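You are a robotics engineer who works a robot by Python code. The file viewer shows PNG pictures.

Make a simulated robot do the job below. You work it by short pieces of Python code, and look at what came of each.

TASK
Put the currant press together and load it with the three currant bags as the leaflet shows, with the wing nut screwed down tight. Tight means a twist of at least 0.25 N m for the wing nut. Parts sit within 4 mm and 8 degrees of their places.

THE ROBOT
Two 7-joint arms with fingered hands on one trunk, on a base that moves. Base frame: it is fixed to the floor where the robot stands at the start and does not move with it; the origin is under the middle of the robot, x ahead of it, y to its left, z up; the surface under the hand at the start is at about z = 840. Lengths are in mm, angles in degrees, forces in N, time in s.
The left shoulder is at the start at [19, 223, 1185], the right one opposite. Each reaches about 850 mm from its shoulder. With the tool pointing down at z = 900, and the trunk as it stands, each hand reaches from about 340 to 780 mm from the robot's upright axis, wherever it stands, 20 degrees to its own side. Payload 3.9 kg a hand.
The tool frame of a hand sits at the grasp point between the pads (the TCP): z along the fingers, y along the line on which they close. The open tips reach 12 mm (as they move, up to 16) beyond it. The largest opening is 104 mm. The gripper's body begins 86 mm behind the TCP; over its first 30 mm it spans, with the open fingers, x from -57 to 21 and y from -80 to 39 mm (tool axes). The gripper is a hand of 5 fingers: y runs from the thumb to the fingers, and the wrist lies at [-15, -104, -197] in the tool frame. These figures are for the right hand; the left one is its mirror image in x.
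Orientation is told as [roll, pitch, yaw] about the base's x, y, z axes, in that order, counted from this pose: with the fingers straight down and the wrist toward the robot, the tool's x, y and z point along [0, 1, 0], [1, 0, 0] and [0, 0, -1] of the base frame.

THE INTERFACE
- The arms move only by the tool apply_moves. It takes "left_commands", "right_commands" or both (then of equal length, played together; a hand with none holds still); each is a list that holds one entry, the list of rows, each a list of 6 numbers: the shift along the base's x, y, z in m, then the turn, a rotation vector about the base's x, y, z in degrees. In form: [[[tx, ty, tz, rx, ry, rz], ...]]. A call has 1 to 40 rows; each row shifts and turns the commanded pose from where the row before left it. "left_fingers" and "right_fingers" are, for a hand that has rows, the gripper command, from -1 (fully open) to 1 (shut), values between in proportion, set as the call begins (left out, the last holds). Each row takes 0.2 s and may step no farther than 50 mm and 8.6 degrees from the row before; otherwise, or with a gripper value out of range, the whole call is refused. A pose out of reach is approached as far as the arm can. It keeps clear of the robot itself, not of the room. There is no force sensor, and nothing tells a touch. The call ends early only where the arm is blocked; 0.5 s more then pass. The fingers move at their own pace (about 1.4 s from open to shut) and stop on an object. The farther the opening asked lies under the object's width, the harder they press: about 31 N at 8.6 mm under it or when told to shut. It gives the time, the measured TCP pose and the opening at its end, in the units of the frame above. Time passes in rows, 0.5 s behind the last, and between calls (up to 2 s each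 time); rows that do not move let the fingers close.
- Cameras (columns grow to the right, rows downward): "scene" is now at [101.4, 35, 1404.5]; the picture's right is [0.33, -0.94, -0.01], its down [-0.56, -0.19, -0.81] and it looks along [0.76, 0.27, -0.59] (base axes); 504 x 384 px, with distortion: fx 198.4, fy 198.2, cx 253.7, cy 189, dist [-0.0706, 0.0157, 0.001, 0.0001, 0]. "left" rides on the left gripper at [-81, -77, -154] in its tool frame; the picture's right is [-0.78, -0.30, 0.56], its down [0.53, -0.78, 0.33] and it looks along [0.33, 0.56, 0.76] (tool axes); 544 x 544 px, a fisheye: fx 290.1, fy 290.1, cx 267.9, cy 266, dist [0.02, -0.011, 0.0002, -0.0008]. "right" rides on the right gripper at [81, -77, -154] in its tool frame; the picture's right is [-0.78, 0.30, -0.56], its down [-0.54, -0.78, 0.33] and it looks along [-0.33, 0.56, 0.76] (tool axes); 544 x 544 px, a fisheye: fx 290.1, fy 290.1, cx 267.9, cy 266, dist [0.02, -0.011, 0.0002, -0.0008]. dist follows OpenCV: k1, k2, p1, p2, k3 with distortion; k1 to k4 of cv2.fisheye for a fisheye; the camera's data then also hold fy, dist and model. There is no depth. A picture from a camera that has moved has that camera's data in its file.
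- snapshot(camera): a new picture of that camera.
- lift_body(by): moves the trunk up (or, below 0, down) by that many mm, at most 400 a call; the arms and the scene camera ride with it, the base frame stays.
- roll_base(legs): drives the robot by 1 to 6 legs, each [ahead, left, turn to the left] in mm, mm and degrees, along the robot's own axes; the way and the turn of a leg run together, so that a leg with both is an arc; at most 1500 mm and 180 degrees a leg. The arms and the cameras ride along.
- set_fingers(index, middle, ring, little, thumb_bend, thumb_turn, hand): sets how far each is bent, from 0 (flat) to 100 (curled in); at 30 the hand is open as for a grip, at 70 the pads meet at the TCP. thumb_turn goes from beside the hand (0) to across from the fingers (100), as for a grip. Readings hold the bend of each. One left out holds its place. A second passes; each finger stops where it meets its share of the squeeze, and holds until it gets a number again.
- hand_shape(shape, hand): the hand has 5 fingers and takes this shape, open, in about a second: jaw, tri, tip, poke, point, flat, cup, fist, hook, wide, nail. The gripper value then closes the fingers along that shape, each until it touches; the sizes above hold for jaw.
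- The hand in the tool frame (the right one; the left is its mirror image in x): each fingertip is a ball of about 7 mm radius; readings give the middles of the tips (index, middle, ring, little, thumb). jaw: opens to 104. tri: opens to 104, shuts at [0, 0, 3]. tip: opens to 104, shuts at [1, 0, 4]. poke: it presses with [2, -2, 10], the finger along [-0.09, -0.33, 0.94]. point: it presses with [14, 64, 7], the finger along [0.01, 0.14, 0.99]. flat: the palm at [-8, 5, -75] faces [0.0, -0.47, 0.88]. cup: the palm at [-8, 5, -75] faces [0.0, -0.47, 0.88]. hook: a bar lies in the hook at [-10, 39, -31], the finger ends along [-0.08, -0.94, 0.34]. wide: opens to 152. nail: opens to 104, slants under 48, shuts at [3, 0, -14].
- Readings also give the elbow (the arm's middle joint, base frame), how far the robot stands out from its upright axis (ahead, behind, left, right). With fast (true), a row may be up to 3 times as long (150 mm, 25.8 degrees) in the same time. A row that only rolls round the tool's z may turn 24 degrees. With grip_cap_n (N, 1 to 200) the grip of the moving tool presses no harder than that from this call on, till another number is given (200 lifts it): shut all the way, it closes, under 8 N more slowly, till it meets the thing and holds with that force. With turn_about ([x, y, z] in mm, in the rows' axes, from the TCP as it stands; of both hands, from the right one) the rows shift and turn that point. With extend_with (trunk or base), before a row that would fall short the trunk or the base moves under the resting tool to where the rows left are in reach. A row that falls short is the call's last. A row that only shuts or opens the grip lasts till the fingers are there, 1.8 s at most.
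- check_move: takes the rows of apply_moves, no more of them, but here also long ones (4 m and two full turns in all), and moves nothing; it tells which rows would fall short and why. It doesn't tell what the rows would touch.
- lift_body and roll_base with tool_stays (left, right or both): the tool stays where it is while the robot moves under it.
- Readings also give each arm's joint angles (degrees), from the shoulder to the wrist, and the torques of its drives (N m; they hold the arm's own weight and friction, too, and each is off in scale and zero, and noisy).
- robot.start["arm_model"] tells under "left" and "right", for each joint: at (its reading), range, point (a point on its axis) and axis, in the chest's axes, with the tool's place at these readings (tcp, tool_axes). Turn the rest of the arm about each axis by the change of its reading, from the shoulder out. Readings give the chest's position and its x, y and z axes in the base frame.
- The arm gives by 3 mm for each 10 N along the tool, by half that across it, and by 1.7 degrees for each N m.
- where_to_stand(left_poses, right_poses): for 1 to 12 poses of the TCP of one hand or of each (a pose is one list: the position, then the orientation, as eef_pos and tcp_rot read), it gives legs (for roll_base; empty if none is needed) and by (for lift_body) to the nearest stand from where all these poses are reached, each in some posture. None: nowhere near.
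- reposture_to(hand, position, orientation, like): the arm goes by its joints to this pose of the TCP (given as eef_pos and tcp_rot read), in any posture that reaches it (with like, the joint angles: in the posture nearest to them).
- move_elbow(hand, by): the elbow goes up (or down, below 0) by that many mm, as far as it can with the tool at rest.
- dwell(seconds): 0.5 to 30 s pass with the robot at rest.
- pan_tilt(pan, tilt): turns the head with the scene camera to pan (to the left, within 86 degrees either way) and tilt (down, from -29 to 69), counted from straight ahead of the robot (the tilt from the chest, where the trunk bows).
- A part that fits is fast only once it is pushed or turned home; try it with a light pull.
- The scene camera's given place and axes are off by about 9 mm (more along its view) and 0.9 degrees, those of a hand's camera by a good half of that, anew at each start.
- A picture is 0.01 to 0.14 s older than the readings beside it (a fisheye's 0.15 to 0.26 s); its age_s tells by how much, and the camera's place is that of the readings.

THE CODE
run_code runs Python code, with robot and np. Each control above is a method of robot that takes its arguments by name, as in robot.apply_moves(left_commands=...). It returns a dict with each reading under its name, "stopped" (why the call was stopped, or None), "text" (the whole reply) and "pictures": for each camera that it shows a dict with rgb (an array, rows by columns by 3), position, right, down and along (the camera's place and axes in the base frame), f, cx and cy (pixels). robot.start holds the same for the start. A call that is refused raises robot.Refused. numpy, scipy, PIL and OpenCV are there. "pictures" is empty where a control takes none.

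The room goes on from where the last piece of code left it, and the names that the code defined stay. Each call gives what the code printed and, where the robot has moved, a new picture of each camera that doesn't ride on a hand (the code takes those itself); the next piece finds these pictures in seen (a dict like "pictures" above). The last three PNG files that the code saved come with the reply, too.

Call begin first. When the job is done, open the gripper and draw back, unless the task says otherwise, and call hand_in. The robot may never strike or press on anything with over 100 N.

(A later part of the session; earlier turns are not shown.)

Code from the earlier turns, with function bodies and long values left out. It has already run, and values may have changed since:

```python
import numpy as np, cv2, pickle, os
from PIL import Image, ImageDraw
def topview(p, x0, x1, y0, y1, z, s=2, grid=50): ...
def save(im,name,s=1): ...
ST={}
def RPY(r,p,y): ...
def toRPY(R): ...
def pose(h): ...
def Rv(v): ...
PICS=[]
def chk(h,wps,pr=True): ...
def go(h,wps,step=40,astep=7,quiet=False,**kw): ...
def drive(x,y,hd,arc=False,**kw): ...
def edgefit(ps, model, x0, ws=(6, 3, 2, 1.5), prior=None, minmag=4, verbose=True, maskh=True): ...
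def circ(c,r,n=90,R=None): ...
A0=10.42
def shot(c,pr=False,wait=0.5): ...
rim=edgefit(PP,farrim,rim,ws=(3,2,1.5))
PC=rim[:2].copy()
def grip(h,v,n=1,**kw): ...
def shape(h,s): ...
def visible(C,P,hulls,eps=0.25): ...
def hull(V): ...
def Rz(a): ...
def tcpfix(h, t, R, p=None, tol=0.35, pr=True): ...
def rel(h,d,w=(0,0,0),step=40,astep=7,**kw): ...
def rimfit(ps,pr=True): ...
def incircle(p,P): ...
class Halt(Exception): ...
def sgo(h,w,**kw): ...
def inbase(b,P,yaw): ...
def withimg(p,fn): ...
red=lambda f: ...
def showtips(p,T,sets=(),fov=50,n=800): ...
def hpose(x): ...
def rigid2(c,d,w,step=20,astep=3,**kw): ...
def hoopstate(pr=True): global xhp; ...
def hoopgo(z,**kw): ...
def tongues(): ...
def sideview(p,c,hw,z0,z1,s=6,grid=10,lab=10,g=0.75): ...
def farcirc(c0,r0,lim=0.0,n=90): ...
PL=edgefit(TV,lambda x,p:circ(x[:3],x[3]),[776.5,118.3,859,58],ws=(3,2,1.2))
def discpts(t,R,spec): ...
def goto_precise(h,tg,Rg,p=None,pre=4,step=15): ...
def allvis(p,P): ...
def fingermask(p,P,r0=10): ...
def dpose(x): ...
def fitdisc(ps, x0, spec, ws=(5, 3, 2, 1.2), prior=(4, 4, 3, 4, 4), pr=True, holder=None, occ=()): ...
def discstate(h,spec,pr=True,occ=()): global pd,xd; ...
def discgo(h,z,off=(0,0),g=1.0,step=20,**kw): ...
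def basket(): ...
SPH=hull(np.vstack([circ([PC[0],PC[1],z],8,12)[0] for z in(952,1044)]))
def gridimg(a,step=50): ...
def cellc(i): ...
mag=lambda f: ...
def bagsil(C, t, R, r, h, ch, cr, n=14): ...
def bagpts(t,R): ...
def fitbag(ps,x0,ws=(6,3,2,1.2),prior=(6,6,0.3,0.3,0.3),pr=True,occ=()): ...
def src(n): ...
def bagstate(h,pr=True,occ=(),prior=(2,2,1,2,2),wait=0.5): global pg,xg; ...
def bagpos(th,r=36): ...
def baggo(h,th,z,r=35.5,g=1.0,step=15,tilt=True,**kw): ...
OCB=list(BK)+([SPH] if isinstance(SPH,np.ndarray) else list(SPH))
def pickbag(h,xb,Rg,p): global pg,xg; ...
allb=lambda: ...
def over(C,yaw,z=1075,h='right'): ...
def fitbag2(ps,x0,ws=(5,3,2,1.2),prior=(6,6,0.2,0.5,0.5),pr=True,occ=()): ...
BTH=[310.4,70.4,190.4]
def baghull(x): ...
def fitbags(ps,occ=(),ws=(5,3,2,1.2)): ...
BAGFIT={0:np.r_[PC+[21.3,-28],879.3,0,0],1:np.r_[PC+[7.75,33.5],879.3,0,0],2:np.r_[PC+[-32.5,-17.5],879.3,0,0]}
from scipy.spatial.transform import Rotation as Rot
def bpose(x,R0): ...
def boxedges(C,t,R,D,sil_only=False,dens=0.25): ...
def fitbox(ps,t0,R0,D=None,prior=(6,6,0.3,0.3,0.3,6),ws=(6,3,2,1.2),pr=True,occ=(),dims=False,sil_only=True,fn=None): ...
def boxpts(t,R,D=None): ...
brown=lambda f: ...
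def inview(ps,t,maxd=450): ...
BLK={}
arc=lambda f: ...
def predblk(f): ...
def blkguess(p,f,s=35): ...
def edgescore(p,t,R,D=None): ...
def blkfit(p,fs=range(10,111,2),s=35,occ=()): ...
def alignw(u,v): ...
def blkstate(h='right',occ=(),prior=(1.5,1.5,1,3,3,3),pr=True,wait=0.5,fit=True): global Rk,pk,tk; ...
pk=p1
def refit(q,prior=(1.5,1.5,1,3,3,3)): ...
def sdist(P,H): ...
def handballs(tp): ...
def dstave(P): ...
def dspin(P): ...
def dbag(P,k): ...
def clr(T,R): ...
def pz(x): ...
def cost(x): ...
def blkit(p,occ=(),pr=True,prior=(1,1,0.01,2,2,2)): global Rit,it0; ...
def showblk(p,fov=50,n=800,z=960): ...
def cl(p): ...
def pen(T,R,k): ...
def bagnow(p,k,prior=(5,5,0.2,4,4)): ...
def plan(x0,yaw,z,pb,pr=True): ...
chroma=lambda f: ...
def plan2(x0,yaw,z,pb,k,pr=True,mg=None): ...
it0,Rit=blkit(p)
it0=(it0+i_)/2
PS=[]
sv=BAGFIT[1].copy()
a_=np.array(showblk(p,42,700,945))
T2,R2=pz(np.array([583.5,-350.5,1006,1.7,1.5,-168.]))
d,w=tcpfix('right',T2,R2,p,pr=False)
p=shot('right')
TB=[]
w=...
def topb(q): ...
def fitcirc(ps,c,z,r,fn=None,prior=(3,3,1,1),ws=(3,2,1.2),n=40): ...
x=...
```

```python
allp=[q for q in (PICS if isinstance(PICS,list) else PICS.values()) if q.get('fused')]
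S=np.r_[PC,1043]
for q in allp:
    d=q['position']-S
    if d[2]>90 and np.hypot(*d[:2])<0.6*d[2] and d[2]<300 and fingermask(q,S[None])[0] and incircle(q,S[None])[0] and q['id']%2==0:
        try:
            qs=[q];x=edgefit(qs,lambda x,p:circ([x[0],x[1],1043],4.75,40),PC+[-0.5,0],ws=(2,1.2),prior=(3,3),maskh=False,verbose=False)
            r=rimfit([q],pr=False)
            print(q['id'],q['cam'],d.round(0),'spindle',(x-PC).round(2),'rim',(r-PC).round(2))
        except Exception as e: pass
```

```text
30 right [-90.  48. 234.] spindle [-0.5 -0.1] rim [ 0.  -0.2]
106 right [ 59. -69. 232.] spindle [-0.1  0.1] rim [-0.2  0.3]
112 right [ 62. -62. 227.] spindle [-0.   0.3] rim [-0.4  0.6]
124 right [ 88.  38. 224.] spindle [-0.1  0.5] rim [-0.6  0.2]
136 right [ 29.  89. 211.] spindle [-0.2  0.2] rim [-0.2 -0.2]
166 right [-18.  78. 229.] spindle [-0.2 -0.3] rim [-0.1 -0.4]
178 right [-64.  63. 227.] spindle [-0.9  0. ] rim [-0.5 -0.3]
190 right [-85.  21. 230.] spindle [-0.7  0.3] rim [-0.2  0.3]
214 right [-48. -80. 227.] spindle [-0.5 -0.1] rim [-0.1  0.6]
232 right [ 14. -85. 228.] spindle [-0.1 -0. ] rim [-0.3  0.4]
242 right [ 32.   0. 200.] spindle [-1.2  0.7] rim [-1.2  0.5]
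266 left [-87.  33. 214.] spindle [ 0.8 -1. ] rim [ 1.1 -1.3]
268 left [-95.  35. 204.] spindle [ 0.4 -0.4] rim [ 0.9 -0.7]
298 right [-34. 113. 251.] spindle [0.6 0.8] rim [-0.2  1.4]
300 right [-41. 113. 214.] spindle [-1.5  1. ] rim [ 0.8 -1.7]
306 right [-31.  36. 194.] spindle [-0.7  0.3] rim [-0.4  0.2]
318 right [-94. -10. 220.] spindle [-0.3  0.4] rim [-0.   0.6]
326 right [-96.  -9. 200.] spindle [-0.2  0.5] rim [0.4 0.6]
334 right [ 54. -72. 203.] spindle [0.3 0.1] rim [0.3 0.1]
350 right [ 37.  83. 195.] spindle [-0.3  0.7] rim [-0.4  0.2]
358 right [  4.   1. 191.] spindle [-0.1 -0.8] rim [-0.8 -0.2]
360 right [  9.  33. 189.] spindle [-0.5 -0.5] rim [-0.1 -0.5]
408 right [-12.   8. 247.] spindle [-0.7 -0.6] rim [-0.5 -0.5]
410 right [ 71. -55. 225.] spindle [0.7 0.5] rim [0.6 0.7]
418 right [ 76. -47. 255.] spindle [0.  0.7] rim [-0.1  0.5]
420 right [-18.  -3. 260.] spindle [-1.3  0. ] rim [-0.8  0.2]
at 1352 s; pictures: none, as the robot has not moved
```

```python
b=ST['robot x, y, heading']
sgo('right',[(np.array([540,-450,1155.]),RPY(0,0,-55)),inbase(b,(430,-130,1150),-40)],step=25,astep=5)
drive(112,70,0)
Rg=RPY(0,0,-4.7);a=Rz(85.3)[:,0];n_=np.cross([0,0,1],a)
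Rt=Rv(-n_*18)@Rg
print('block axis',Rt@Rit[:,0])
piv=np.array([543.5,-27.5,848.2])
# pinch point relative to the low edge when the block dips by f
arc2=lambda f,L=81.5:(-L*np.cos(np.radians(f))+10*np.sin(np.radians(f)))*a+(L*np.sin(np.radians(f))+10*np.cos(np.radians(f)))*np.array([0,0,1.])
tcpat=lambda f,R:piv+arc2(f)-R@np.array([0,0,3.6])
sgo('right',[(tcpat(72,Rt)+[0,0,60],Rt),(tcpat(72,Rt)+[0,0,8],Rt)],step=25,astep=5)
p=shot('right');i_,R_=blkit(p)
B=boxpts(p['tv']+p['Rv']@i_,p['Rv']@R_,(90,20,20));print(B[B[:,2].argmin()],p['tv'],tcpat(72,Rt))
save(showtips(p,p['tv']-[0,0,40],[(B,(0,255,0))],fov=55),'a')
```

```text
base [114.2  65.3   0.4] stop None
block axis [ 0.   0.3 -1. ]
fit [541.62 -34.55 902.22  -0.66  -0.65   5.24] n 74 med 0.17 inl 0.96
  in tool [-1.5 -2.2 39.5] rot [ 1.  -0.6 -5.2]
[551.4 -31.2 856.2] [543.1 -45.6 940.2] [542.1 -44.2 932.2]
at 1361 s; pictures: scene, a.png
```

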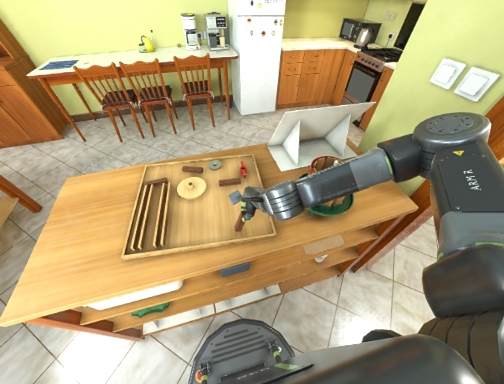

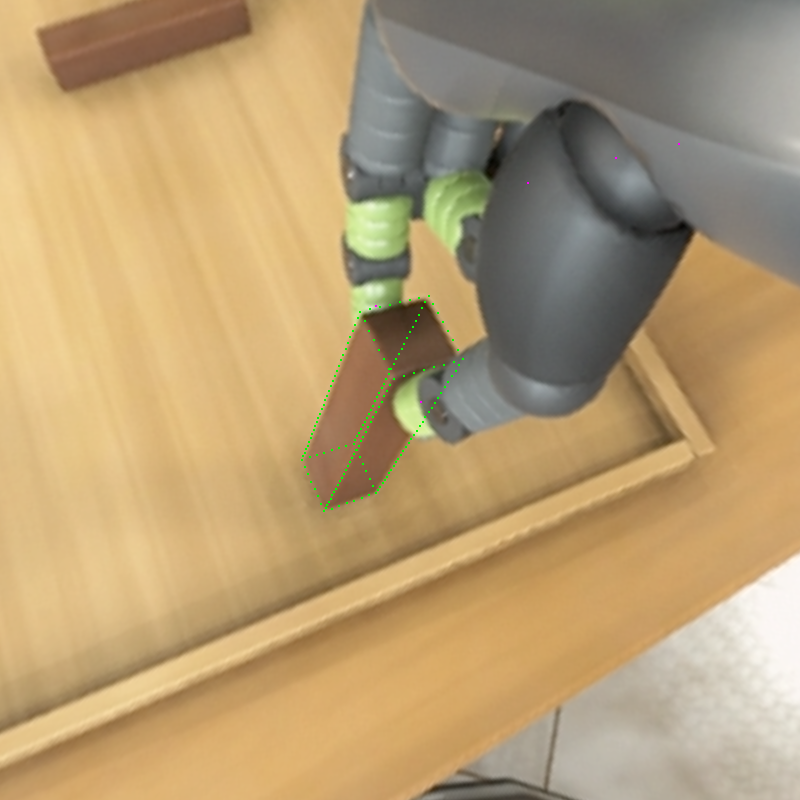

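```python
rel('right',[0,0,-7.8],step=3)
grip('right',1,grip_cap_n=3)
P0,_=pose('right');off=P0-tcpat(72,Rt)
fs=[64,56,48,40,32,24,16,8,1]
w=[]
for f in fs[:5]:
    R=Rv(-n_*18*max(0,(f-32)/40))@Rg;w.append((tcpat(f,R)+off,R))
go('right',w,step=6,astep=2,quiet=True)
p=shot('right');t1,R1=blkfit(p,s=36)
save(showtips(p,t1,[(boxpts(t1,R1),(0,255,0))],fov=50,n=700),'a')
```

```text
grip right 1 open 10.8 tips [[0.3, 12.8, 5.5], [-8.5, -2.0, -58.9], [-25.2, -4.2, -65.5], [-37.4, -6.3, -69.9], [0.9, -16.9, 2.9]] [63.0, 100.0, 100.0, 100.0, 64.0, 100.0]
fit [538.28 -64.14 883.44   0.09  -0.34   0.9 ] n 74 med 0.14 inl 1.0
angle0 32 dip 32.0 pinch in block [-32.3   0.6   0.7] low z 851.4
at 1365 s; pictures: scene, a.png
```

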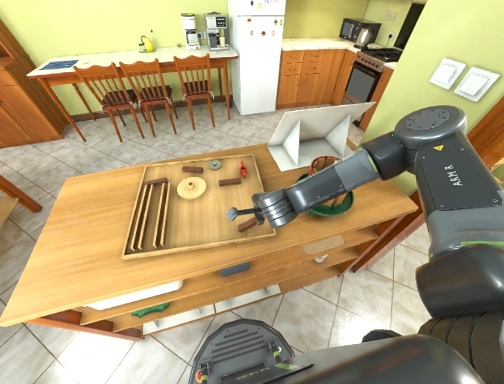

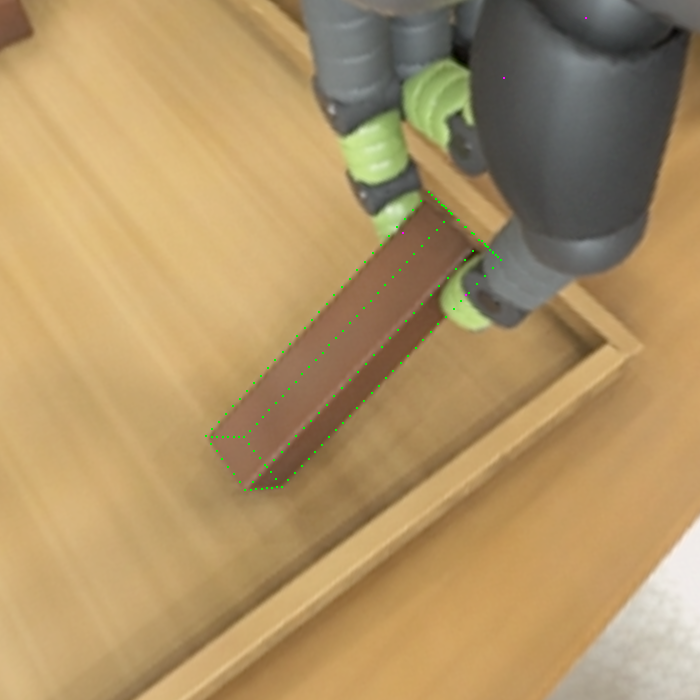

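```python
print(p['tv'],tcpat(32,Rg))
d=tcpat(16,Rg)-p['tv'];rel('right',d,step=5)
p=shot('right');d=np.r_[tcpat(0,Rg)[:2],863]-p['tv'];rel('right',d,step=4)
p=shot('right');print(p['tv'])
grip('right',0.3)
rel('right',[0,0,50],step=15)
p=shot('right')
t,R=fitbox([p],np.array([539,-75,858.2]),Rz(85.3),ws=(8,5,3,2,1.2),sil_only=False);BLK[0]=(t,R);print(t,Rot.from_matrix(R).as_euler('xyz',degrees=True))
save(showtips(p,t,[(boxpts(t,R),(0,255,0))],fov=50,n=600),'a')
sgo('right',[(np.array([600,-20,1000.]),Rg)],step=30)
drive(125,290,5)
print(PL)
for yaw in(-20,-10,0):
    print(yaw,chk('right',[(np.array([776,118.6,950.]),RPY(0,0,yaw)),(np.array([776,118.6,870.]),RPY(0,0,yaw))]))
```

```text
[537.2 -92.4 904.3] [538.3 -91.1 903.5]
[ 537.7 -108.8  864.5]
grip right 0.3 open 36.7 tips [[-0.1, 24.5, 3.5], [-8.2, -3.7, -48.8], [-24.8, -6.1, -55.6], [-37.1, -7.6, -63.8], [0.1, -26.5, 3.2]] [56.0, 93.0, 95.0, 97.0, 55.0, 100.0]
fit [539.69 -73.65 858.08  -0.02  -0.48   0.03] n 87 med 0.21 inl 0.94
[539.7 -73.7 858.1] [-0.5 -0.  85.3]
base [124.3 289.7   4.8] stop None
[776.3 118.6 860.   58. ]
-20 True
-10 True
0 True
at 1377 s; pictures: scene, a.png
```

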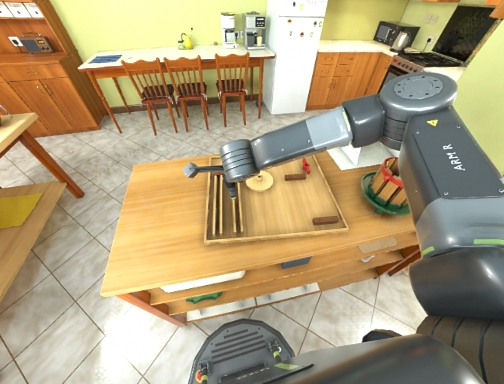

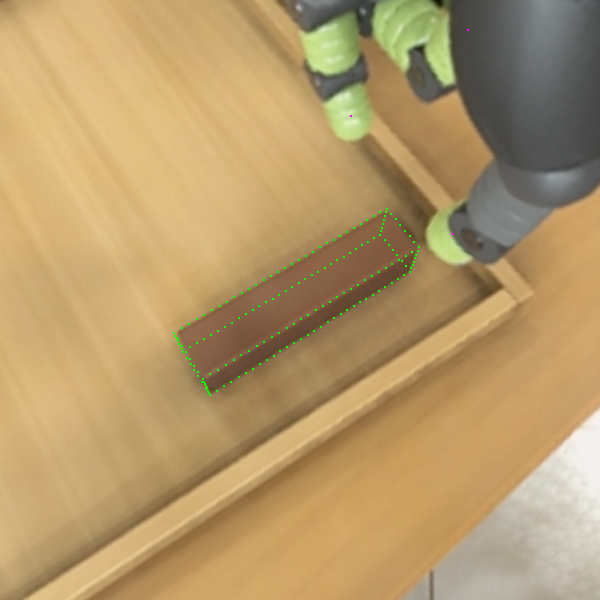

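```python
shape('right','tri');grip('right',0.15,grip_cap_n=6)
Rg=RPY(0,0,-15)
sgo('right',[(np.array([740,150,980.]),Rg),(np.array([776.3,118.6,925.]),Rg)],step=30)
p=shot('right',pr=True)
PSPEC=[(12,58,'top'),(0,58,'near'),(31,11.5,'top'),(31,7.4,'top'),(12,11.5,'near')]
PLD=[(12,58),(0,58),(31,11.5),(31,7.4),(12,11.5)]
xd=fitdisc([p],np.array([776.3,118.6,848.2,0,0]),PSPEC,prior=(4,4,0.3,0.3,0.3));pd=p
save(showtips(p,np.r_[xd[:2],870],[(discpts(*dpose(xd),PLD),(0,255,0))],fov=55),'a')
```

```text
tri 102.1 [[8.4, 58.3, 3.3], [-9.5, 54.6, 3.9], [-25.4, -7.2, -54.6], [-36.4, -7.9, -61.8], [0.4, -58.6, 1.8]] [30.0, 33.0, 95.0, 96.0, 30.0, 98.0]
grip right 0.15 open 43.5 tips [[7.9, 28.0, 3.6], [-8.9, 29.2, 3.3], [-25.6, -8.2, -54.8], [-36.4, -7.9, -61.8], [-0.2, -30.5, 3.2]] [53.0, 53.0, 95.0, 96.0, 53.0, 100.0]
loc n 197 near 0 [-0.23  0.01  0.11 -0.   -0.05 -0.07] tcp [778.55 117.99 926.57] [ -0.3   -0.08 -14.93]
fit [776.62 118.7  848.21  -0.03  -0.21] n 189 med 0.2 inl 0.92
at 1382 s; pictures: scene, a.png
```

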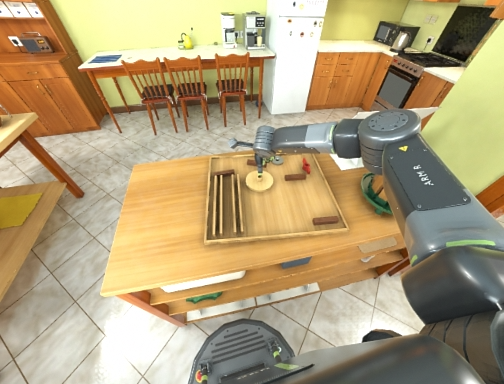

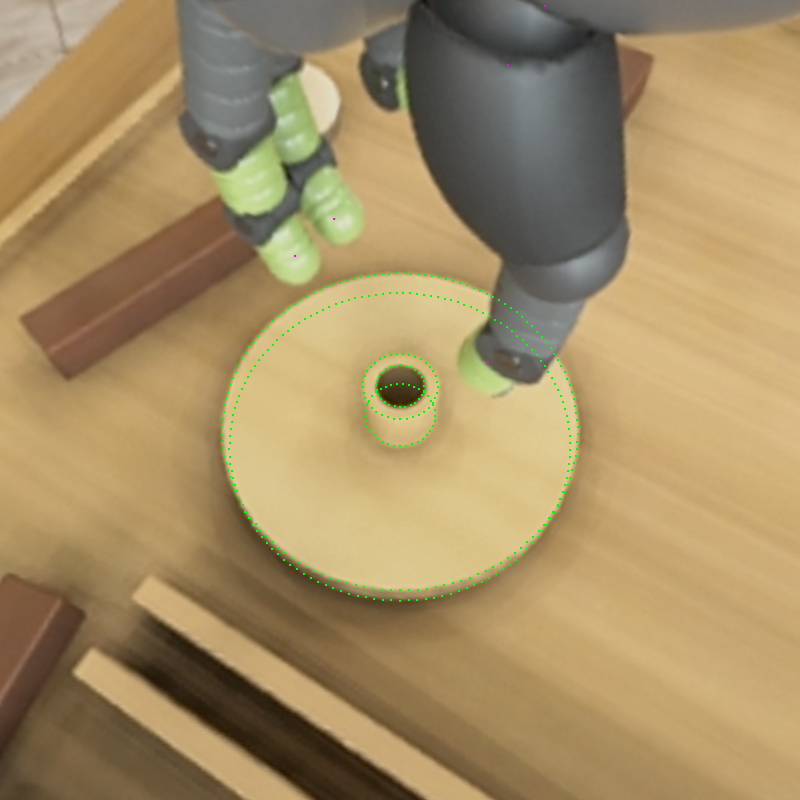

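```python
tg=np.r_[xd[:2],874.2]-Rg@np.array([-0.3,0.3,0])
goto_precise('right',tg,Rg,p)
p0=shot('right');print(p0['tv']-tg,toRPY(p0['Rv']))
e=tg-p0['tv']
if np.abs(e).max()>1.2: rel('right',e*0.8)
grip('right',1,grip_cap_n=7)
p1=shot('right');xd=fitdisc([p1],xd,PSPEC,prior=(3,3,0.3,2,2));pd=p1;print(p1['tips'][[0,1,4]],(xd[:3]-p1['tv'])@p1['Rv'])
rel('right',[0,0,15],step=7)
p=discstate('right',PSPEC);print(p['tips'][[0,1,4]],(xd[:3]-p['tv'])@p['Rv'])
save(showtips(p,np.r_[xd[:2],xd[2]+20],[(discpts(*dpose(xd),PLD),(0,255,0))],fov=55),'a')
```

```text
fix [ -2.15   1.08 -52.37] [ 0.31  0.   -0.07]
fix [ 1.25  0.55 -3.39] [-0.09  0.1  -0.12]
[-0.1 -0.   0.5] [  0.1  -0.  -14.9]
grip right 1 open 16.7 tips [[8.7, 12.9, 4.1], [-9.1, 14.6, 3.9], [-24.9, -6.6, -56.6], [-36.2, -8.1, -63.5], [-0.6, -18.1, 2.3]] [65.0, 65.0, 96.0, 98.0, 63.0, 100.0]
fit [775.62 117.84 848.21  -0.32  -0.08] n 154 med 0.25 inl 0.85
[[  8.7  12.9   4.1]
 [ -9.1  14.6   3.9]
 [  0.2 -17.    3.4]] [-1.3 -0.4 26.3]
fit [775.01 117.83 863.41  -0.98   0.26] n 141 med 0.29 inl 0.9
   disc off [168.89 493.73] z 863.4 tilt [-0.98  0.26] hang -26.4
[[  8.7  12.9   4.1]
 [ -9.1  14.6   3.9]
 [  0.8 -17.2   3.2]] [-1.5 -0.4 26.4]
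at 1390 s; pictures: scene, a.png
```

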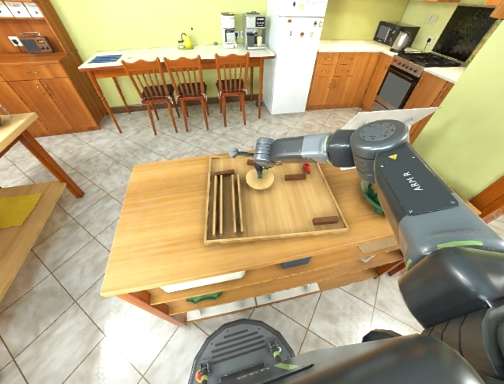

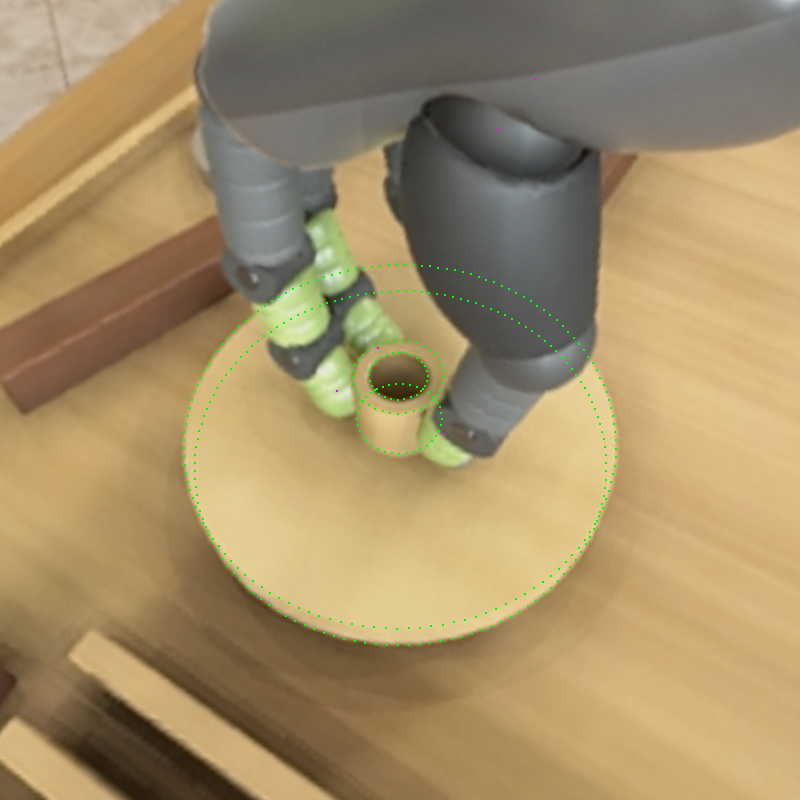

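```python
rel('right',[0,0,70],step=20)
b=ST['robot x, y, heading']
sgo('right',[(np.array([720,130,1060.]),RPY(0,0,-25)),inbase(b,(450,-100,1110),-55)],step=25,astep=4)
drive(122,-195,0)
Rg=RPY(0,0,-55)
sgo('right',[(np.r_[PC,1100],Rg)],step=20,astep=4)
p=discstate('right',PSPEC);print((xd[:3]-p['tv'])@p['Rv'])
discgo('right',1050)
p=discstate('right',PSPEC);print((xd[:3]-p['tv'])@p['Rv'])
print(rim)
def rimocc(p,occ):
    P,T=circ([PC[0],PC[1],rim[2]],rim[3],240);v=visible(p['position'],P,occ,0)&fingermask(p,P)&incircle(p,P)
    d=p['position'][:2]-PC;v&=((P[:,:2]-PC)@d/rim[3])<0.3*np.linalg.norm(d) if np.linalg.norm(d)>110 else True
    print('rim pts',v.sum())
    if v.sum()<20:return None
    return edgefit([p],lambda x,q:(P[v]+np.r_[x-PC,0],T[v]),PC,ws=(3,2,1.2),prior=(2,2))
oc=OCB+[hull(discpts(*dpose(xd),[(0,60),(12,60)])),hull(np.vstack([circ([PC[0],PC[1],z],78,30)[0] for z in(980,1001)]))]
r=rimocc(p,oc)
save(showtips(p,np.r_[PC,1030],[(discpts(*dpose(xd),PLD),(0,255,0)),(circ([PC[0],PC[1],rim[2]],rim[3],120)[0],(255,255,0)),(circ([PC[0],PC[1],997.7],76.5,120)[0],(255,255,0))],fov=70),'a')
```

```text
base [ 119.2 -188.6    0. ] stop None
fit [ 608.1  -378.11 1073.69   -0.07    0.19] n 149 med 0.27 inl 0.93
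   disc off [ 1.98 -2.21] z 1073.7 tilt [-0.07  0.19] hang -26.3
[-1.2 -0.6 26.3]
fit [ 604.85 -375.29 1049.74   -1.41    1.01] n 152 med 0.25 inl 0.93
   disc off [-1.27  0.61] z 1049.7 tilt [-1.41  1.01] hang -26.5
[-1.3 -0.1 26.5]
[ 606.1 -375.9  887.5  108.7]
rim pts 29
fit [ 606.   -375.21] n 29 med 0.09 inl 1.0
at 1402 s; pictures: scene, a.png
```

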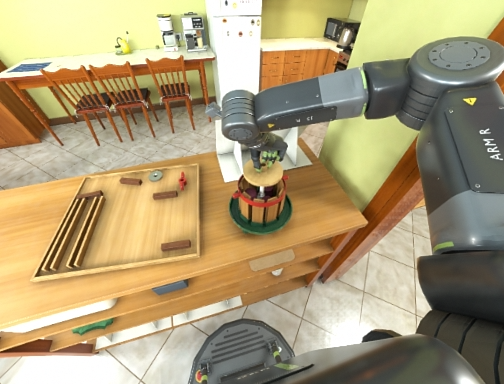

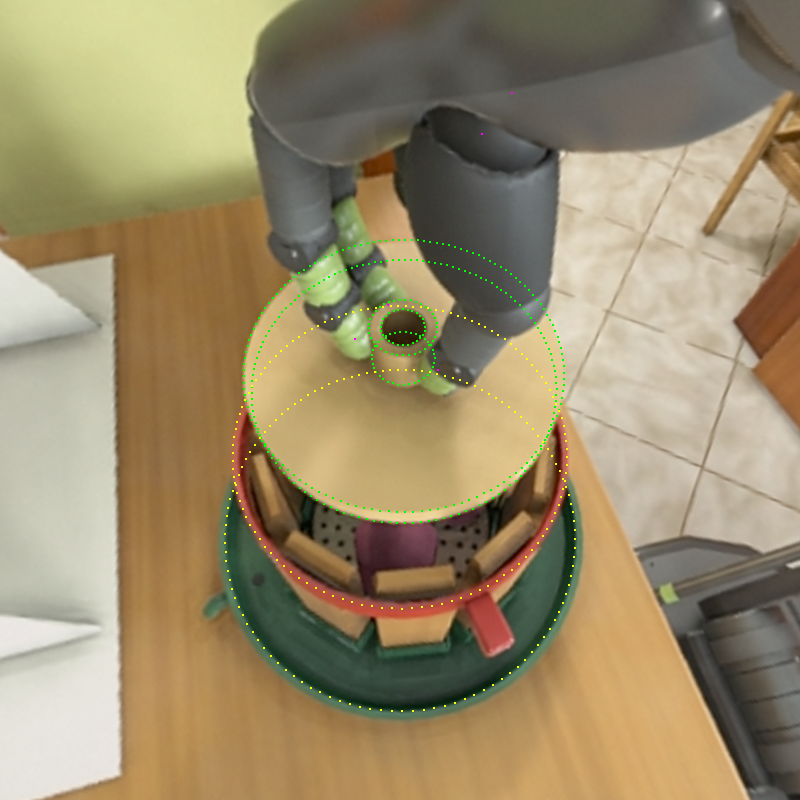

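```python
xd[3:]=[-0.8,0.6]
discgo('right',1045,off=(-0.2,0.3),g=0.8,step=5)
p=discstate('right',PSPEC);print((xd[:3]-p['tv'])@p['Rv'],toRPY(p['Rv']))
for z in(1037,1027,1012):
    xd[3:]*=0.4
    discgo('right',z,off=(-0.2,0.3),g=0.6,step=4)
    p=discstate('right',PSPEC);it_=(xd[:3]-p['tv'])@p['Rv'];print(it_,toRPY(p['Rv']),p['tips'][[0,1,4]].tolist())
    if it_[2]<25: break
save(showtips(p,np.r_[PC,1030],[(discpts(*dpose(xd),PLD),(0,255,0))],fov=55),'a')
```

```text
fit [ 604.35 -375.63 1045.85    0.24    0.2 ] n 154 med 0.28 inl 0.92
   disc off [-1.78  0.27] z 1045.9 tilt [0.24 0.2 ] hang -26.4
[-1.4 -0.4 26.4] [  1.    0.3 -55.1]
fit [ 604.65 -376.47 1036.04    0.11    0.31] n 153 med 0.28 inl 0.92
   disc off [-1.47 -0.57] z 1036.0 tilt [0.11 0.31] hang -26.3
[-1.4 -0.5 26.3] [  0.9   0.3 -55.1] [[9.1, 13.2, 3.8], [-9.1, 14.6, 3.9], [0.5, -17.3, 3.6]]
fit [ 605.68 -375.9  1028.3    -0.03    0.44] n 154 med 0.26 inl 0.94
   disc off [-0.44  0.01] z 1028.3 tilt [-0.03  0.44] hang -26.2
[-1.5 -0.5 26.2] [  0.9   0.3 -55.1] [[9.1, 13.2, 3.8], [-9.1, 14.6, 3.9], [0.5, -17.3, 3.6]]
fit [ 606.   -375.58 1011.25   -0.18    0.85] n 154 med 0.29 inl 0.88
   disc off [-0.12  0.33] z 1011.2 tilt [-0.18  0.85] hang -26.2
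[-1.6 -0.4 26.2] [  0.9   0.3 -55.1] [[9.1, 13.2, 3.8], [-9.1, 14.6, 3.9], [0.5, -17.3, 3.6]]
at 1409 s; pictures: scene, a.png
```

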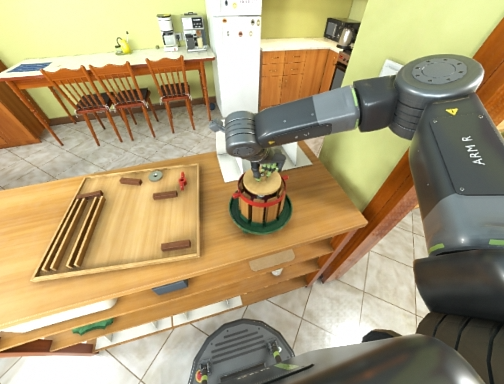

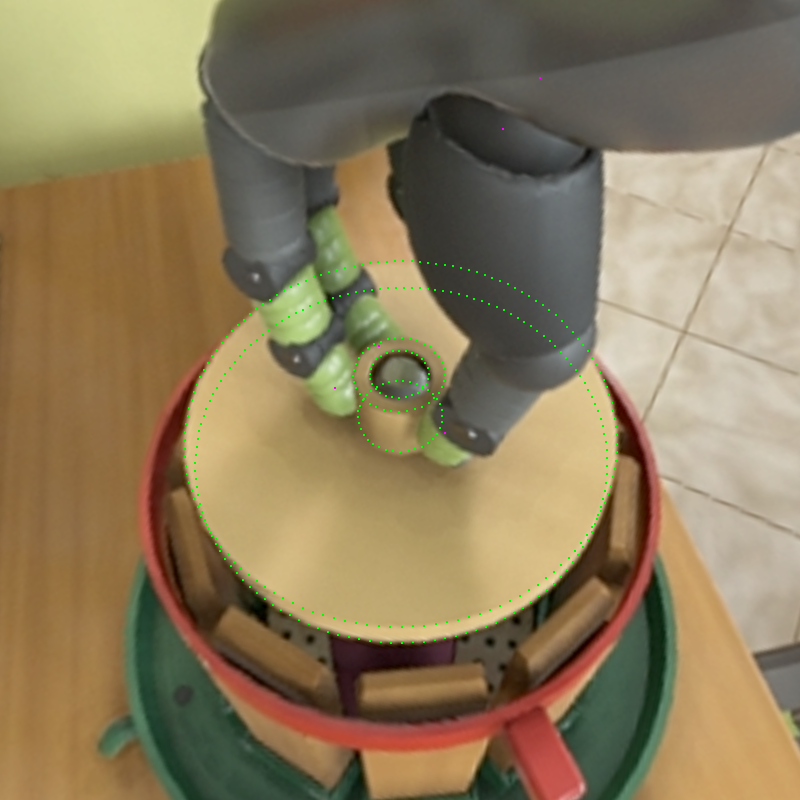

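```python
for z in(997,982,970,962):
    xd[3:]*=0.3
    discgo('right',z,off=(-0.1,0.2),g=0.6,step=5)
    p=discstate('right',PSPEC,occ=OCB);it_=(xd[:3]-p['tv'])@p['Rv'];print(it_,toRPY(p['Rv']),p['tips'][[0,1,4]].tolist())
    if it_[2]<24.5: break
save(showtips(p,np.r_[PC,1000],[(discpts(*dpose(xd),PLD),(0,255,0))],fov=55),'a')
```

```text
fit [ 606.19 -376.21  996.4    -0.07    0.28] n 117 med 0.25 inl 0.91
   disc off [ 0.07 -0.31] z 996.4 tilt [-0.07  0.28] hang -26.1
[-1.3 -0.5 26.1] [  1.1  -0.1 -55.1] [[9.1, 13.2, 3.8], [-9.1, 14.6, 3.9], [0.5, -17.3, 3.6]]
fit [ 605.48 -375.07  982.15    0.11   -0.13] n 98 med 0.17 inl 0.92
   disc off [-0.65  0.84] z 982.2 tilt [ 0.11 -0.13] hang -26.1
[-1.1 -0.7 26.1] [  1.2  -0.1 -55. ] [[9.1, 13.2, 3.8], [-9.1, 14.6, 3.9], [0.5, -17.3, 3.6]]
fit [ 606.73 -376.25  970.3    -0.24    0.41] n 73 med 0.16 inl 0.95
   disc off [ 0.61 -0.35] z 970.3 tilt [-0.24  0.41] hang -26.3
[-1.2 -0.7 26.2] [  1.1  -0.1 -55.1] [[9.1, 13.2, 3.8], [-9.1, 14.6, 3.9], [0.5, -17.3, 3.6]]
fit [ 605.56 -376.14  961.67    0.18    0.01] n 57 med 0.22 inl 0.91
   disc off [-0.57 -0.23] z 961.7 tilt [0.18 0.01] hang -26.3
[-1.1 -0.8 26.3] [  1.2  -0.1 -55.1] [[9.1, 13.2, 3.8], [-8.8, 15.0, 4.5], [-0.1, -17.7, 3.0]]
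at 1414 s; pictures: scene, a.png
```

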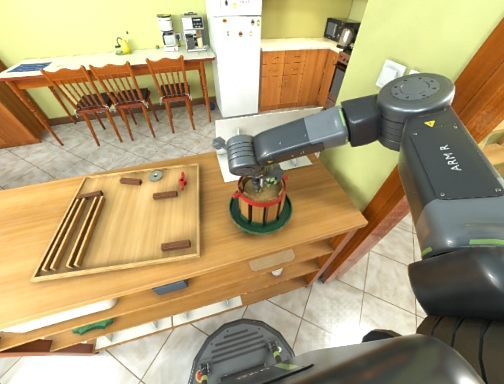

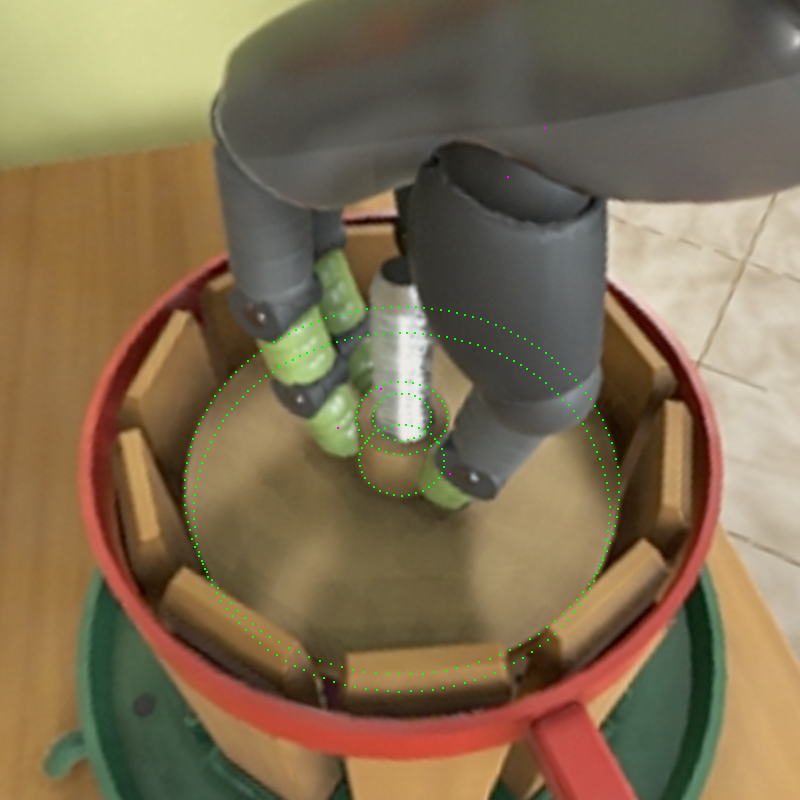

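```python
rel('right',[0.3,0,-1.3])
grip('right',0.25)
p0=shot('right')
rel('right',[0,0,85],step=15)
p1=shot('right')
sgo('right',[over(PC+[-30,20],-70,1085)],step=25)
p2=shot('right')
x=fitdisc([p0,p1,p2],np.r_[PC,960.5,0,0],PSPEC,prior=(2,2,3,2,2),occ=OCB);print(x[:2]-PC)
XPL=x
save(Image.fromarray(np.hstack([np.array(showtips(q,np.r_[PC,985],[(discpts(*dpose(x),PLD),(0,255,0))],fov=42,n=700)) for q in(p1,p2)])),'a')
```

```text
grip right 0.25 open 38.0 tips [[8.7, 25.6, 4.1], [-9.2, 26.9, 3.2], [-25.3, -7.8, -56.2], [-37.2, -7.8, -63.5], [0.1, -28.1, 3.2]] [55.0, 55.0, 96.0, 97.0, 55.0, 100.0]
fit [ 604.85 -376.44  960.12   -1.75    0.07] n 279 med 0.26 inl 0.83
[-1.3 -0.5]
at 1421 s; pictures: scene, a.png
```

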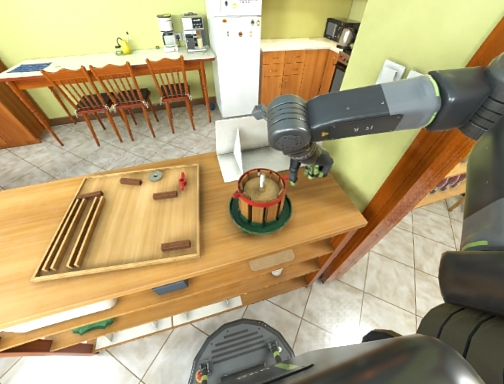

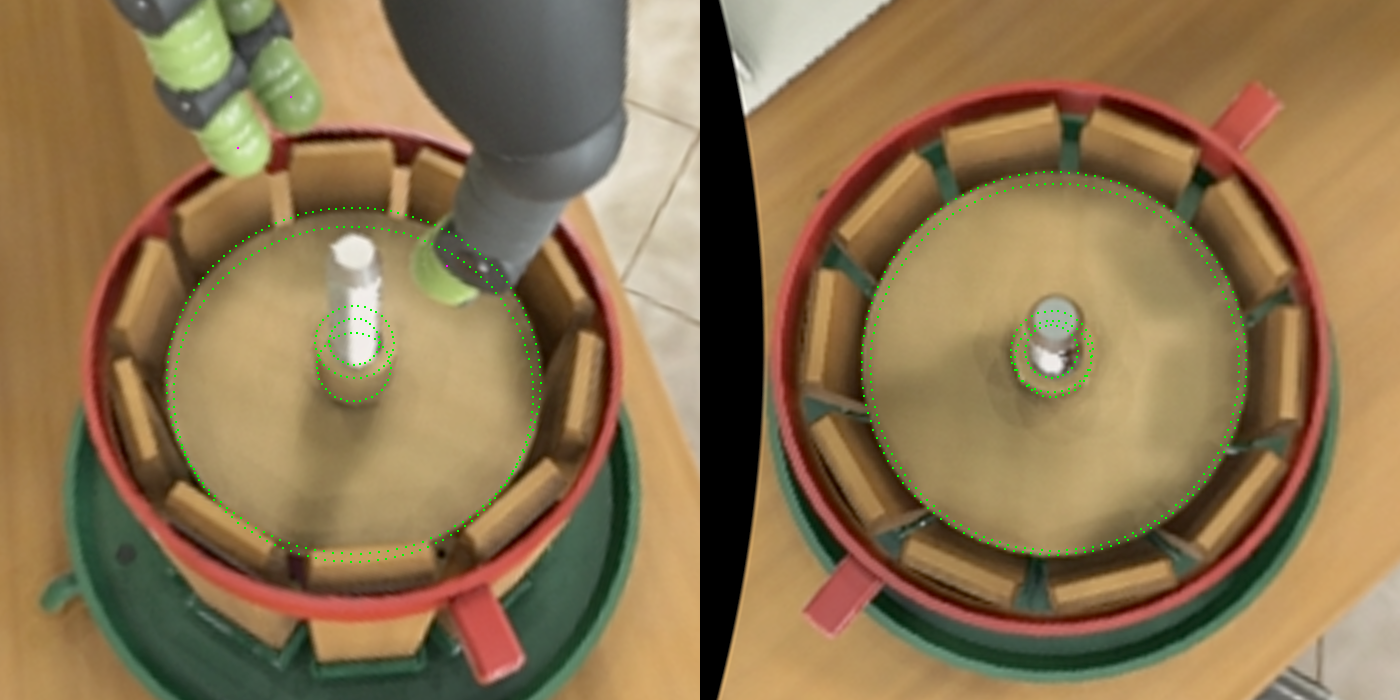

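```python
U=Rz(A0)[:,0];Vv=Rz(A0)[:,1];Z=np.array([0,0,1.])
def dhub(P): return np.hypot(np.maximum(np.hypot(*(P[:,:2]-PC).T)-11.5,0),np.maximum(P[:,2]-991.5,0))
for outer in('thumb','index'):
  for s in(19,22,25):
    for tilt,dep in((0,6),(6,7),(10,8)):
        o=[]
        for op in(0,3):
            F0,r0=handballs(np.array([[0,15+op,4.3],[0,0,0],[0,0,0],[0,0,0],[0,-16.5-op,3.2]]))
            sg=-1 if outer=='thumb' else 1
            R=Rv(Vv*tilt*-sg)@RPY(0,0,A0);T=np.r_[PC,992.3-dep]+sg*24*U-s*Vv-R@[0,0,3.7]
            F=T+F0@R.T;o+=[(dstave(F)-r0).min(),(dspin(F)-r0).min(),(dhub(F)-r0).min()]
        print(outer,s,tilt,np.round(o,1))
for b in((135,-150,0),):pass
```

```text
thumb 19 0 [-2.   1.6 -0.2 -3.5  2.1 -0.5]
thumb 19 6 [-0.3  3.5 -1.  -1.8  4.  -0.7]
thumb 19 10 [ 1.1  3.6 -1.1 -0.5  4.1 -0.7]
thumb 22 0 [-2.9  4.1  2.6 -5.3  4.5  2.5]
thumb 22 6 [-1.1  6.4  2.  -3.5  7.   2.3]
thumb 22 10 [ 0.2  6.6  1.8 -2.2  7.   2.3]
thumb 25 0 [-4.6  6.7  5.5 -7.1  7.1  5.5]
thumb 25 6 [-2.9  9.   4.9 -5.3  9.5  5.2]
thumb 25 10 [-1.6  9.5  4.8 -4.  10.   5.2]
index 19 0 [-2.2 -1.8 -0.1 -3.5 -1.3 -0.6]
index 19 6 [-0.2  1.1 -1.  -1.5  1.6 -1.1]
index 19 10 [ 1.2  1.8 -1.4 -0.3  2.7 -1.3]
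index 22 0 [-3.5  0.9  2.7 -4.9  1.3  2.3]
index 22 6 [-1.6  3.4  2.  -3.3  3.9  1.8]
index 22 10 [-0.5  4.7  1.5 -2.1  5.5  1.7]
index 25 0 [-4.4  3.6  5.7 -6.6  4.   5.3]
index 25 6 [-2.8  5.8  4.9 -5.1  6.3  4.8]
index 25 10 [-1.6  7.6  4.5 -3.9  8.2  4.6]
at 1421 s; pictures: none, as the robot has not moved
```

```python
def blkyaw(R):
    a=np.degrees(np.arctan2(R[1,0],R[0,0]));return (a%180)-90
def pickblock(k,tilt,dep,s=22,cap=7,h='right'):
    global it0,Rit,pk
    t,R=BLK[k];yaw=blkyaw(R)
    def tgt(t,yaw):
        R0=RPY(0,0,yaw);Rg=Rv(R0[:,0]*tilt)@R0
        return np.r_[t[:2],868.2-dep]-s*R0[:,0]-Rg@np.array([0,-0.7,3.7]),Rg
    tg,Rg=tgt(t,yaw)
    if not chk(h,[(tg+[0,0,50],Rg),(tg-[0,0,3],Rg)]): raise Halt('reach')
    sgo(h,[(tg+[0,0,50],Rg)],step=30)
    p=shot(h);t,R=fitbox([p],np.r_[t[:2],858.2],Rz(yaw+90),ws=(6,4,2,1.2),sil_only=False);yaw=blkyaw(R);tg,Rg=tgt(t,yaw);print('block',t,yaw)
    goto_precise(h,tg,Rg,p)
    p0=shot(h);t,R=fitbox([p0],np.r_[t[:2],858.2],Rz(yaw+90),ws=(3,2,1.2),sil_only=False);tg,Rg=tgt(t,blkyaw(R));e=tg-p0['tv'];print('err',e)
    if np.abs(e).max()>1.1: rel(h,e*0.8)
    grip(h,1,grip_cap_n=3);grip(h,1,grip_cap_n=cap)
    p1=shot(h);t,R=fitbox([p1],t,R,prior=(2,2,0.3,2,2,3),ws=(4,3,2,1.2),sil_only=False)
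    it0=(t-p1['tv'])@p1['Rv'];Rit=p1['Rv'].T@R;print('in tool',it0)
    rel(h,[0,0,20],step=8)
    p=shot(h);it0,Rit=blkit(p,prior=(1.5,1.5,0.3,3,3,3))
    t=p['tv']+p['Rv']@it0;R=p['Rv']@Rit;print('held',t,Rot.from_matrix(R).as_euler('xyz',degrees=True))
    save(showtips(p,t,[(boxpts(t,R),(0,255,0))],fov=50,n=700),'a')
    return p
shape('right','tip');grip('right',0.3)
b=ST['robot x, y, heading']
sgo('right',[inbase(b,(440,-200,1100),-40),inbase(b,(440,-130,1100),-15)],step=30)
drive(112,70,0)
p=pickblock(0,-7,7)
```

```text
tip 99.8 [[0.6, 55.4, 3.3], [-9.0, -3.7, -41.8], [-24.9, -8.5, -54.5], [-35.9, -7.9, -62.0], [-0.3, -58.7, 1.9]] [32.0, 90.0, 95.0, 96.0, 30.0, 97.0]
grip right 0.3 open 37.0 tips [[0.3, 25.0, 3.5], [-8.9, -2.9, -46.7], [-24.4, -6.7, -55.8], [-35.9, -7.9, -62.0], [-0.5, -25.9, 2.9]] [56.0, 93.0, 95.0, 96.0, 56.0, 100.0]
base [114.6  63.8   0. ] stop None
fit [539.1  -74.16 858.14  -0.04  -0.43  -0.02] n 73 med 0.2 inl 0.96
block [539.1 -74.2 858.1] -4.690402146668106
fix [ -0.44  -3.42 -51.03] [ 0.18 -0.05  0.08]
fix [-0.67 -2.46 -3.28] [0.09 0.06 0.03]
fit [539.34 -74.24 858.06   0.01  -0.26   0.03] n 70 med 0.17 inl 0.8
err [ 0.5  0.1 -0.2]
grip right 1 open 17.5 tips [[0.3, 15.0, 3.7], [-8.7, -3.2, -48.3], [-25.8, -6.8, -58.0], [-35.8, -8.3, -63.9], [-0.3, -16.9, 3.0]] [63.0, 94.0, 97.0, 98.0, 63.0, 100.0]
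grip right 1 open 14.6 tips [[0.0, 14.3, 4.0], [-7.9, -2.7, -54.7], [-25.1, -5.8, -63.3], [-36.8, -5.5, -67.7], [0.2, -15.8, 2.9]] [63.0, 98.0, 100.0, 100.0, 64.0, 100.0]
fit [538.43 -74.36 857.9   -0.29  -1.46   0.75] n 62 med 0.16 inl 0.97
in tool [22.  -1.6  7.1]
fit [537.48 -74.15 876.68  -2.64  -0.79  -0.09] n 63 med 0.25 inl 0.98
  in tool [21.9 -2.1  7.3] rot [-1.  -2.6 -0.2]
held [537.5 -74.2 876.7] [-2.7  2.7 86. ]
at 1438 s; pictures: scene, a.png
```

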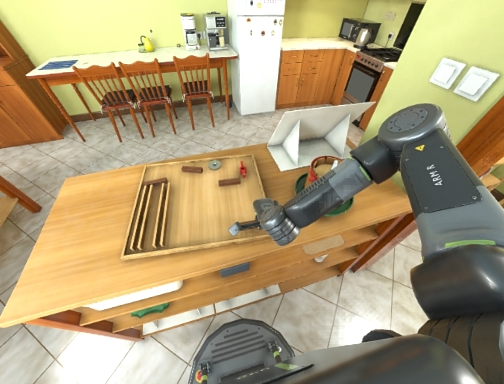

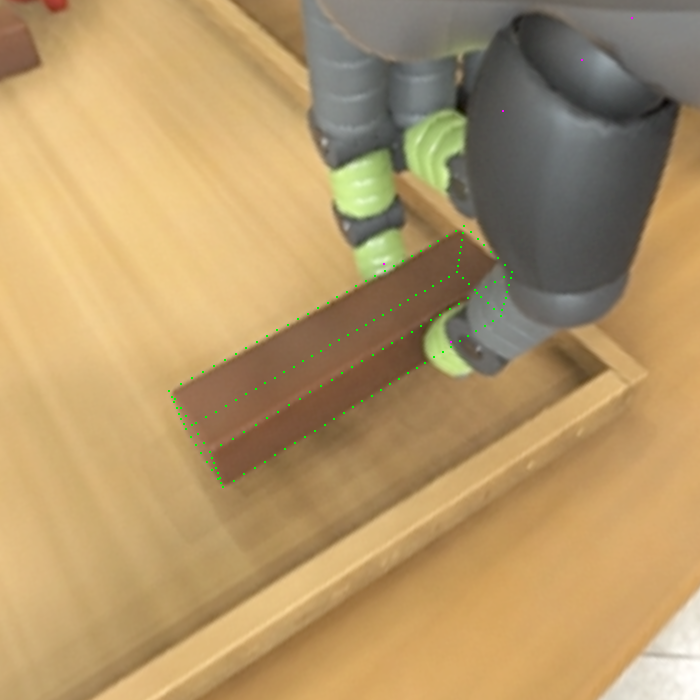

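```python
grip('right',1,grip_cap_n=11)
rel('right',[0,0,60],step=20)
b=ST['robot x, y, heading']
P,R=pose('right')
sgo('right',[(np.array([540,-96,1090.]),R),(inbase(b,(450,-120,1100),0)[0],Rz(10)@R)],step=25,astep=4)
drive(122,-250,0)
def handfor(c,Rb):
    R=Rb@Rit.T;return np.asarray(c)-R@it0,R
def blkW(p): return p['tv']+p['Rv']@it0,p['Rv']@Rit
def blkerr(p,c,ang):
    t,R=blkW(p);e=t-c;print('   blk u %.1f v %.1f z %.1f'%(e@U,e@Vv,t[2]),'rpy',Rot.from_matrix(Rz(-ang)@R).as_euler('xyz',degrees=True),'tips',p['tips'][[0,4]].round(0).tolist())
CA=np.r_[PC,982.3]+23.7*U;ANG=A0+90
p=shot('right');it0,Rit=blkit(p,prior=(1.5,1.5,0.3,3,3,3))
w=[handfor(CA+[0,0,95],Rz(ANG))];print(toRPY(w[0][1]),chk('right',w+[handfor(CA,Rz(ANG))]))
sgo('right',w,step=20,astep=4)
p=shot('right');it0,Rit=blkit(p,prior=(1.5,1.5,0.3,3,3,3));blkerr(p,CA,ANG)
d,w=tcpfix('right',*handfor(CA+[0,0,38],Rz(ANG)),p);rel('right',d,w,step=12)
p=shot('right');i_,R_=blkit(p,occ=[SPH],prior=(1.5,1.5,0.3,3,3,3));blkerr(p,CA,ANG)
def showb(p,c,ang,fov=50,n=800): return showtips(p,np.r_[PC,1000],[(boxpts(*blkW(p)),(255,255,0)),(boxpts(c,Rz(ang)),(0,255,0))],fov=fov,n=n)
save(showb(p,CA,ANG),'a')
```

```text
grip right 1 open 13.9 tips [[-0.3, 14.2, 4.0], [-7.7, -1.9, -58.9], [-24.7, -3.9, -64.9], [-37.4, -4.1, -69.8], [0.2, -15.8, 2.9]] [64.0, 100.0, 100.0, 100.0, 64.0, 100.0]
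base [ 119.7 -247.2    0.1] stop None
fit [ 568.01 -347.83 1092.93    0.65   -1.85   -0.5 ] n 62 med 0.2 inl 0.92
  in tool [21.8 -1.6  7.5] rot [-1.9  0.4  0.6]
[ 2.2 -2.4 10.1] True
fit [ 628.59 -370.69 1077.     -1.71   -0.68   -1.02] n 52 med 0.18 inl 0.92
  in tool [21.5 -1.7  7.6] rot [-0.4 -1.9  0.9]
   blk u -0.7 v 1.1 z 1077.0 rpy [-0.6  1.6 -1.1] tips [[-0.0, 14.0, 4.0], [0.0, -16.0, 3.0]]
fix [  1.33  -1.   -57.35] [1.51 0.86 1.05]
fit [ 627.99 -369.87 1021.36   -1.7     0.04   -0.73] n 55 med 0.21 inl 0.91
  in tool [22.5 -1.6  7.7] rot [ 0.3 -1.7  0.7]
   blk u -1.2 v 1.0 z 1021.4 rpy [0.3 0.  0. ] tips [[-0.0, 14.0, 4.0], [0.0, -16.0, 3.0]]
at 1449 s; pictures: scene, a.png
```

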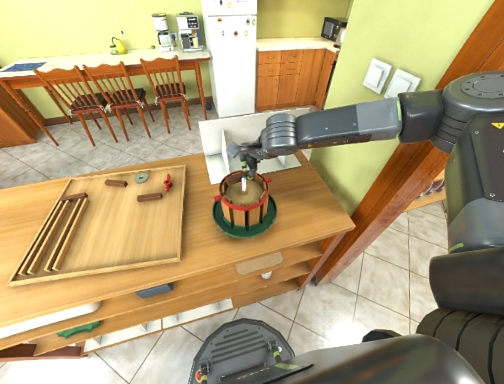

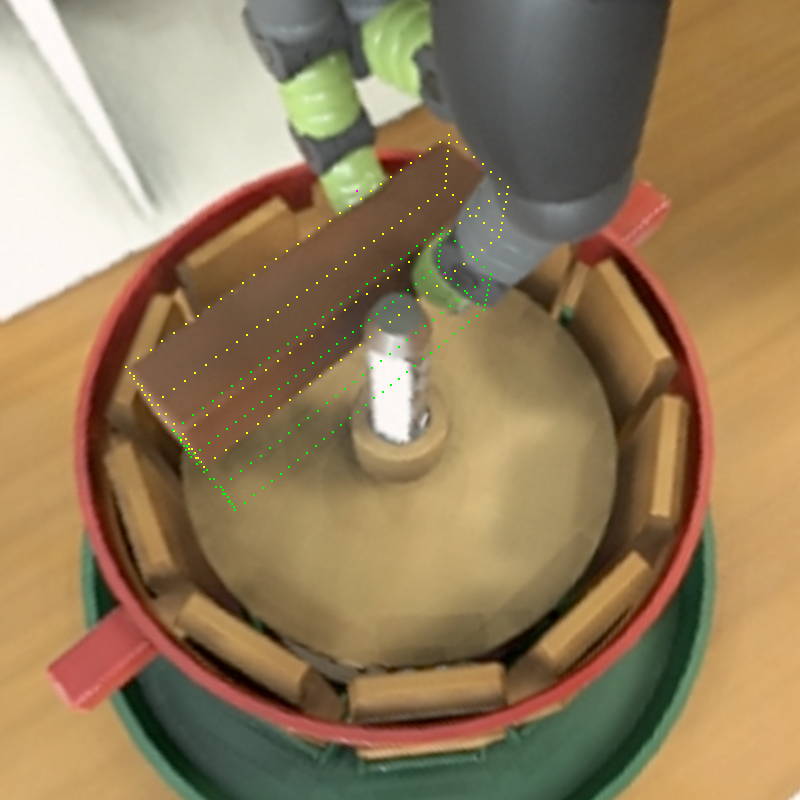

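```python
for _ in range(2): it0,Rit=blkit(p,occ=[SPH],prior=(1.5,1.5,0.1,3,3,3))
def fcl(T,R,tp,op=0):
    F0,r0=handballs(tp+np.array([[0,op,0],[0,0,0],[0,0,0],[0,0,0],[0,-op,0]]));F=T+F0@R.T
    B=boxpts(T+R@it0,R@Rit,(90,20,20))
    return np.round([(dstave(F)-r0).min(),(dspin(F)-r0).min(),(dhub(F)-r0).min(),dstave(B).min(),dhub(B).min(),B[:,2].min()-972.3],1)
for roll in(0,3):
    for dz in(2,4,6,8):
        T,R=handfor(CA+[0,0,dz],Rv(-Vv*roll)@Rz(ANG));print(roll,dz,toRPY(R),fcl(T,R,p['tips']),fcl(T,R,p['tips'],2.5))
```

```text
fit [ 627.99 -369.88 1021.36   -1.65    0.09   -0.7 ] n 56 med 0.24 inl 0.89
  in tool [22.5 -1.6  7.7] rot [ 0.4 -1.6  0.7]
fit [ 627.97 -369.88 1021.36   -0.1    -0.06   -0.1 ] n 54 med 0.22 inl 0.94
  in tool [22.5 -1.6  7.7] rot [-0.  -0.1  0.1]
0 2 [ 5.7 -2.4 11.8] [-4.1  7.4  4.8  7.4  2.3  2. ] [-6.   7.5  4.3  7.4  2.3  2. ]
0 4 [ 5.7 -2.4 11.8] [-4.1  7.4  5.1  7.4  2.3  4. ] [-4.7  7.5  4.6  7.4  2.3  4. ]
0 6 [ 5.7 -2.4 11.8] [-2.8  7.4  5.5  7.4  2.3  6. ] [-4.7  7.5  4.8  7.4  2.3  6. ]
0 8 [ 5.7 -2.4 11.8] [-2.7  7.4  5.9  7.4  2.3  8. ] [-4.7  7.5  5.3  7.4  2.3  8. ]
3 2 [ 5.6 -5.4 11.8] [-3.2  7.4  4.6  7.   2.8  1.5] [-5.1  7.6  4.2  7.   2.8  1.5]
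3 4 [ 5.6 -5.4 11.8] [-3.2  7.4  4.9  7.   2.8  3.5] [-4.   7.6  4.4  7.   2.8  3.5]
3 6 [ 5.6 -5.4 11.8] [-2.   7.4  5.3  7.   2.8  5.5] [-4.   7.6  4.7  7.   2.8  5.5]
3 8 [ 5.6 -5.4 11.8] [-2.   7.4  5.7  7.   2.8  7.5] [-3.6  7.6  5.   7.   2.8  7.5]
at 1449 s; pictures: none, as the robot has not moved
```

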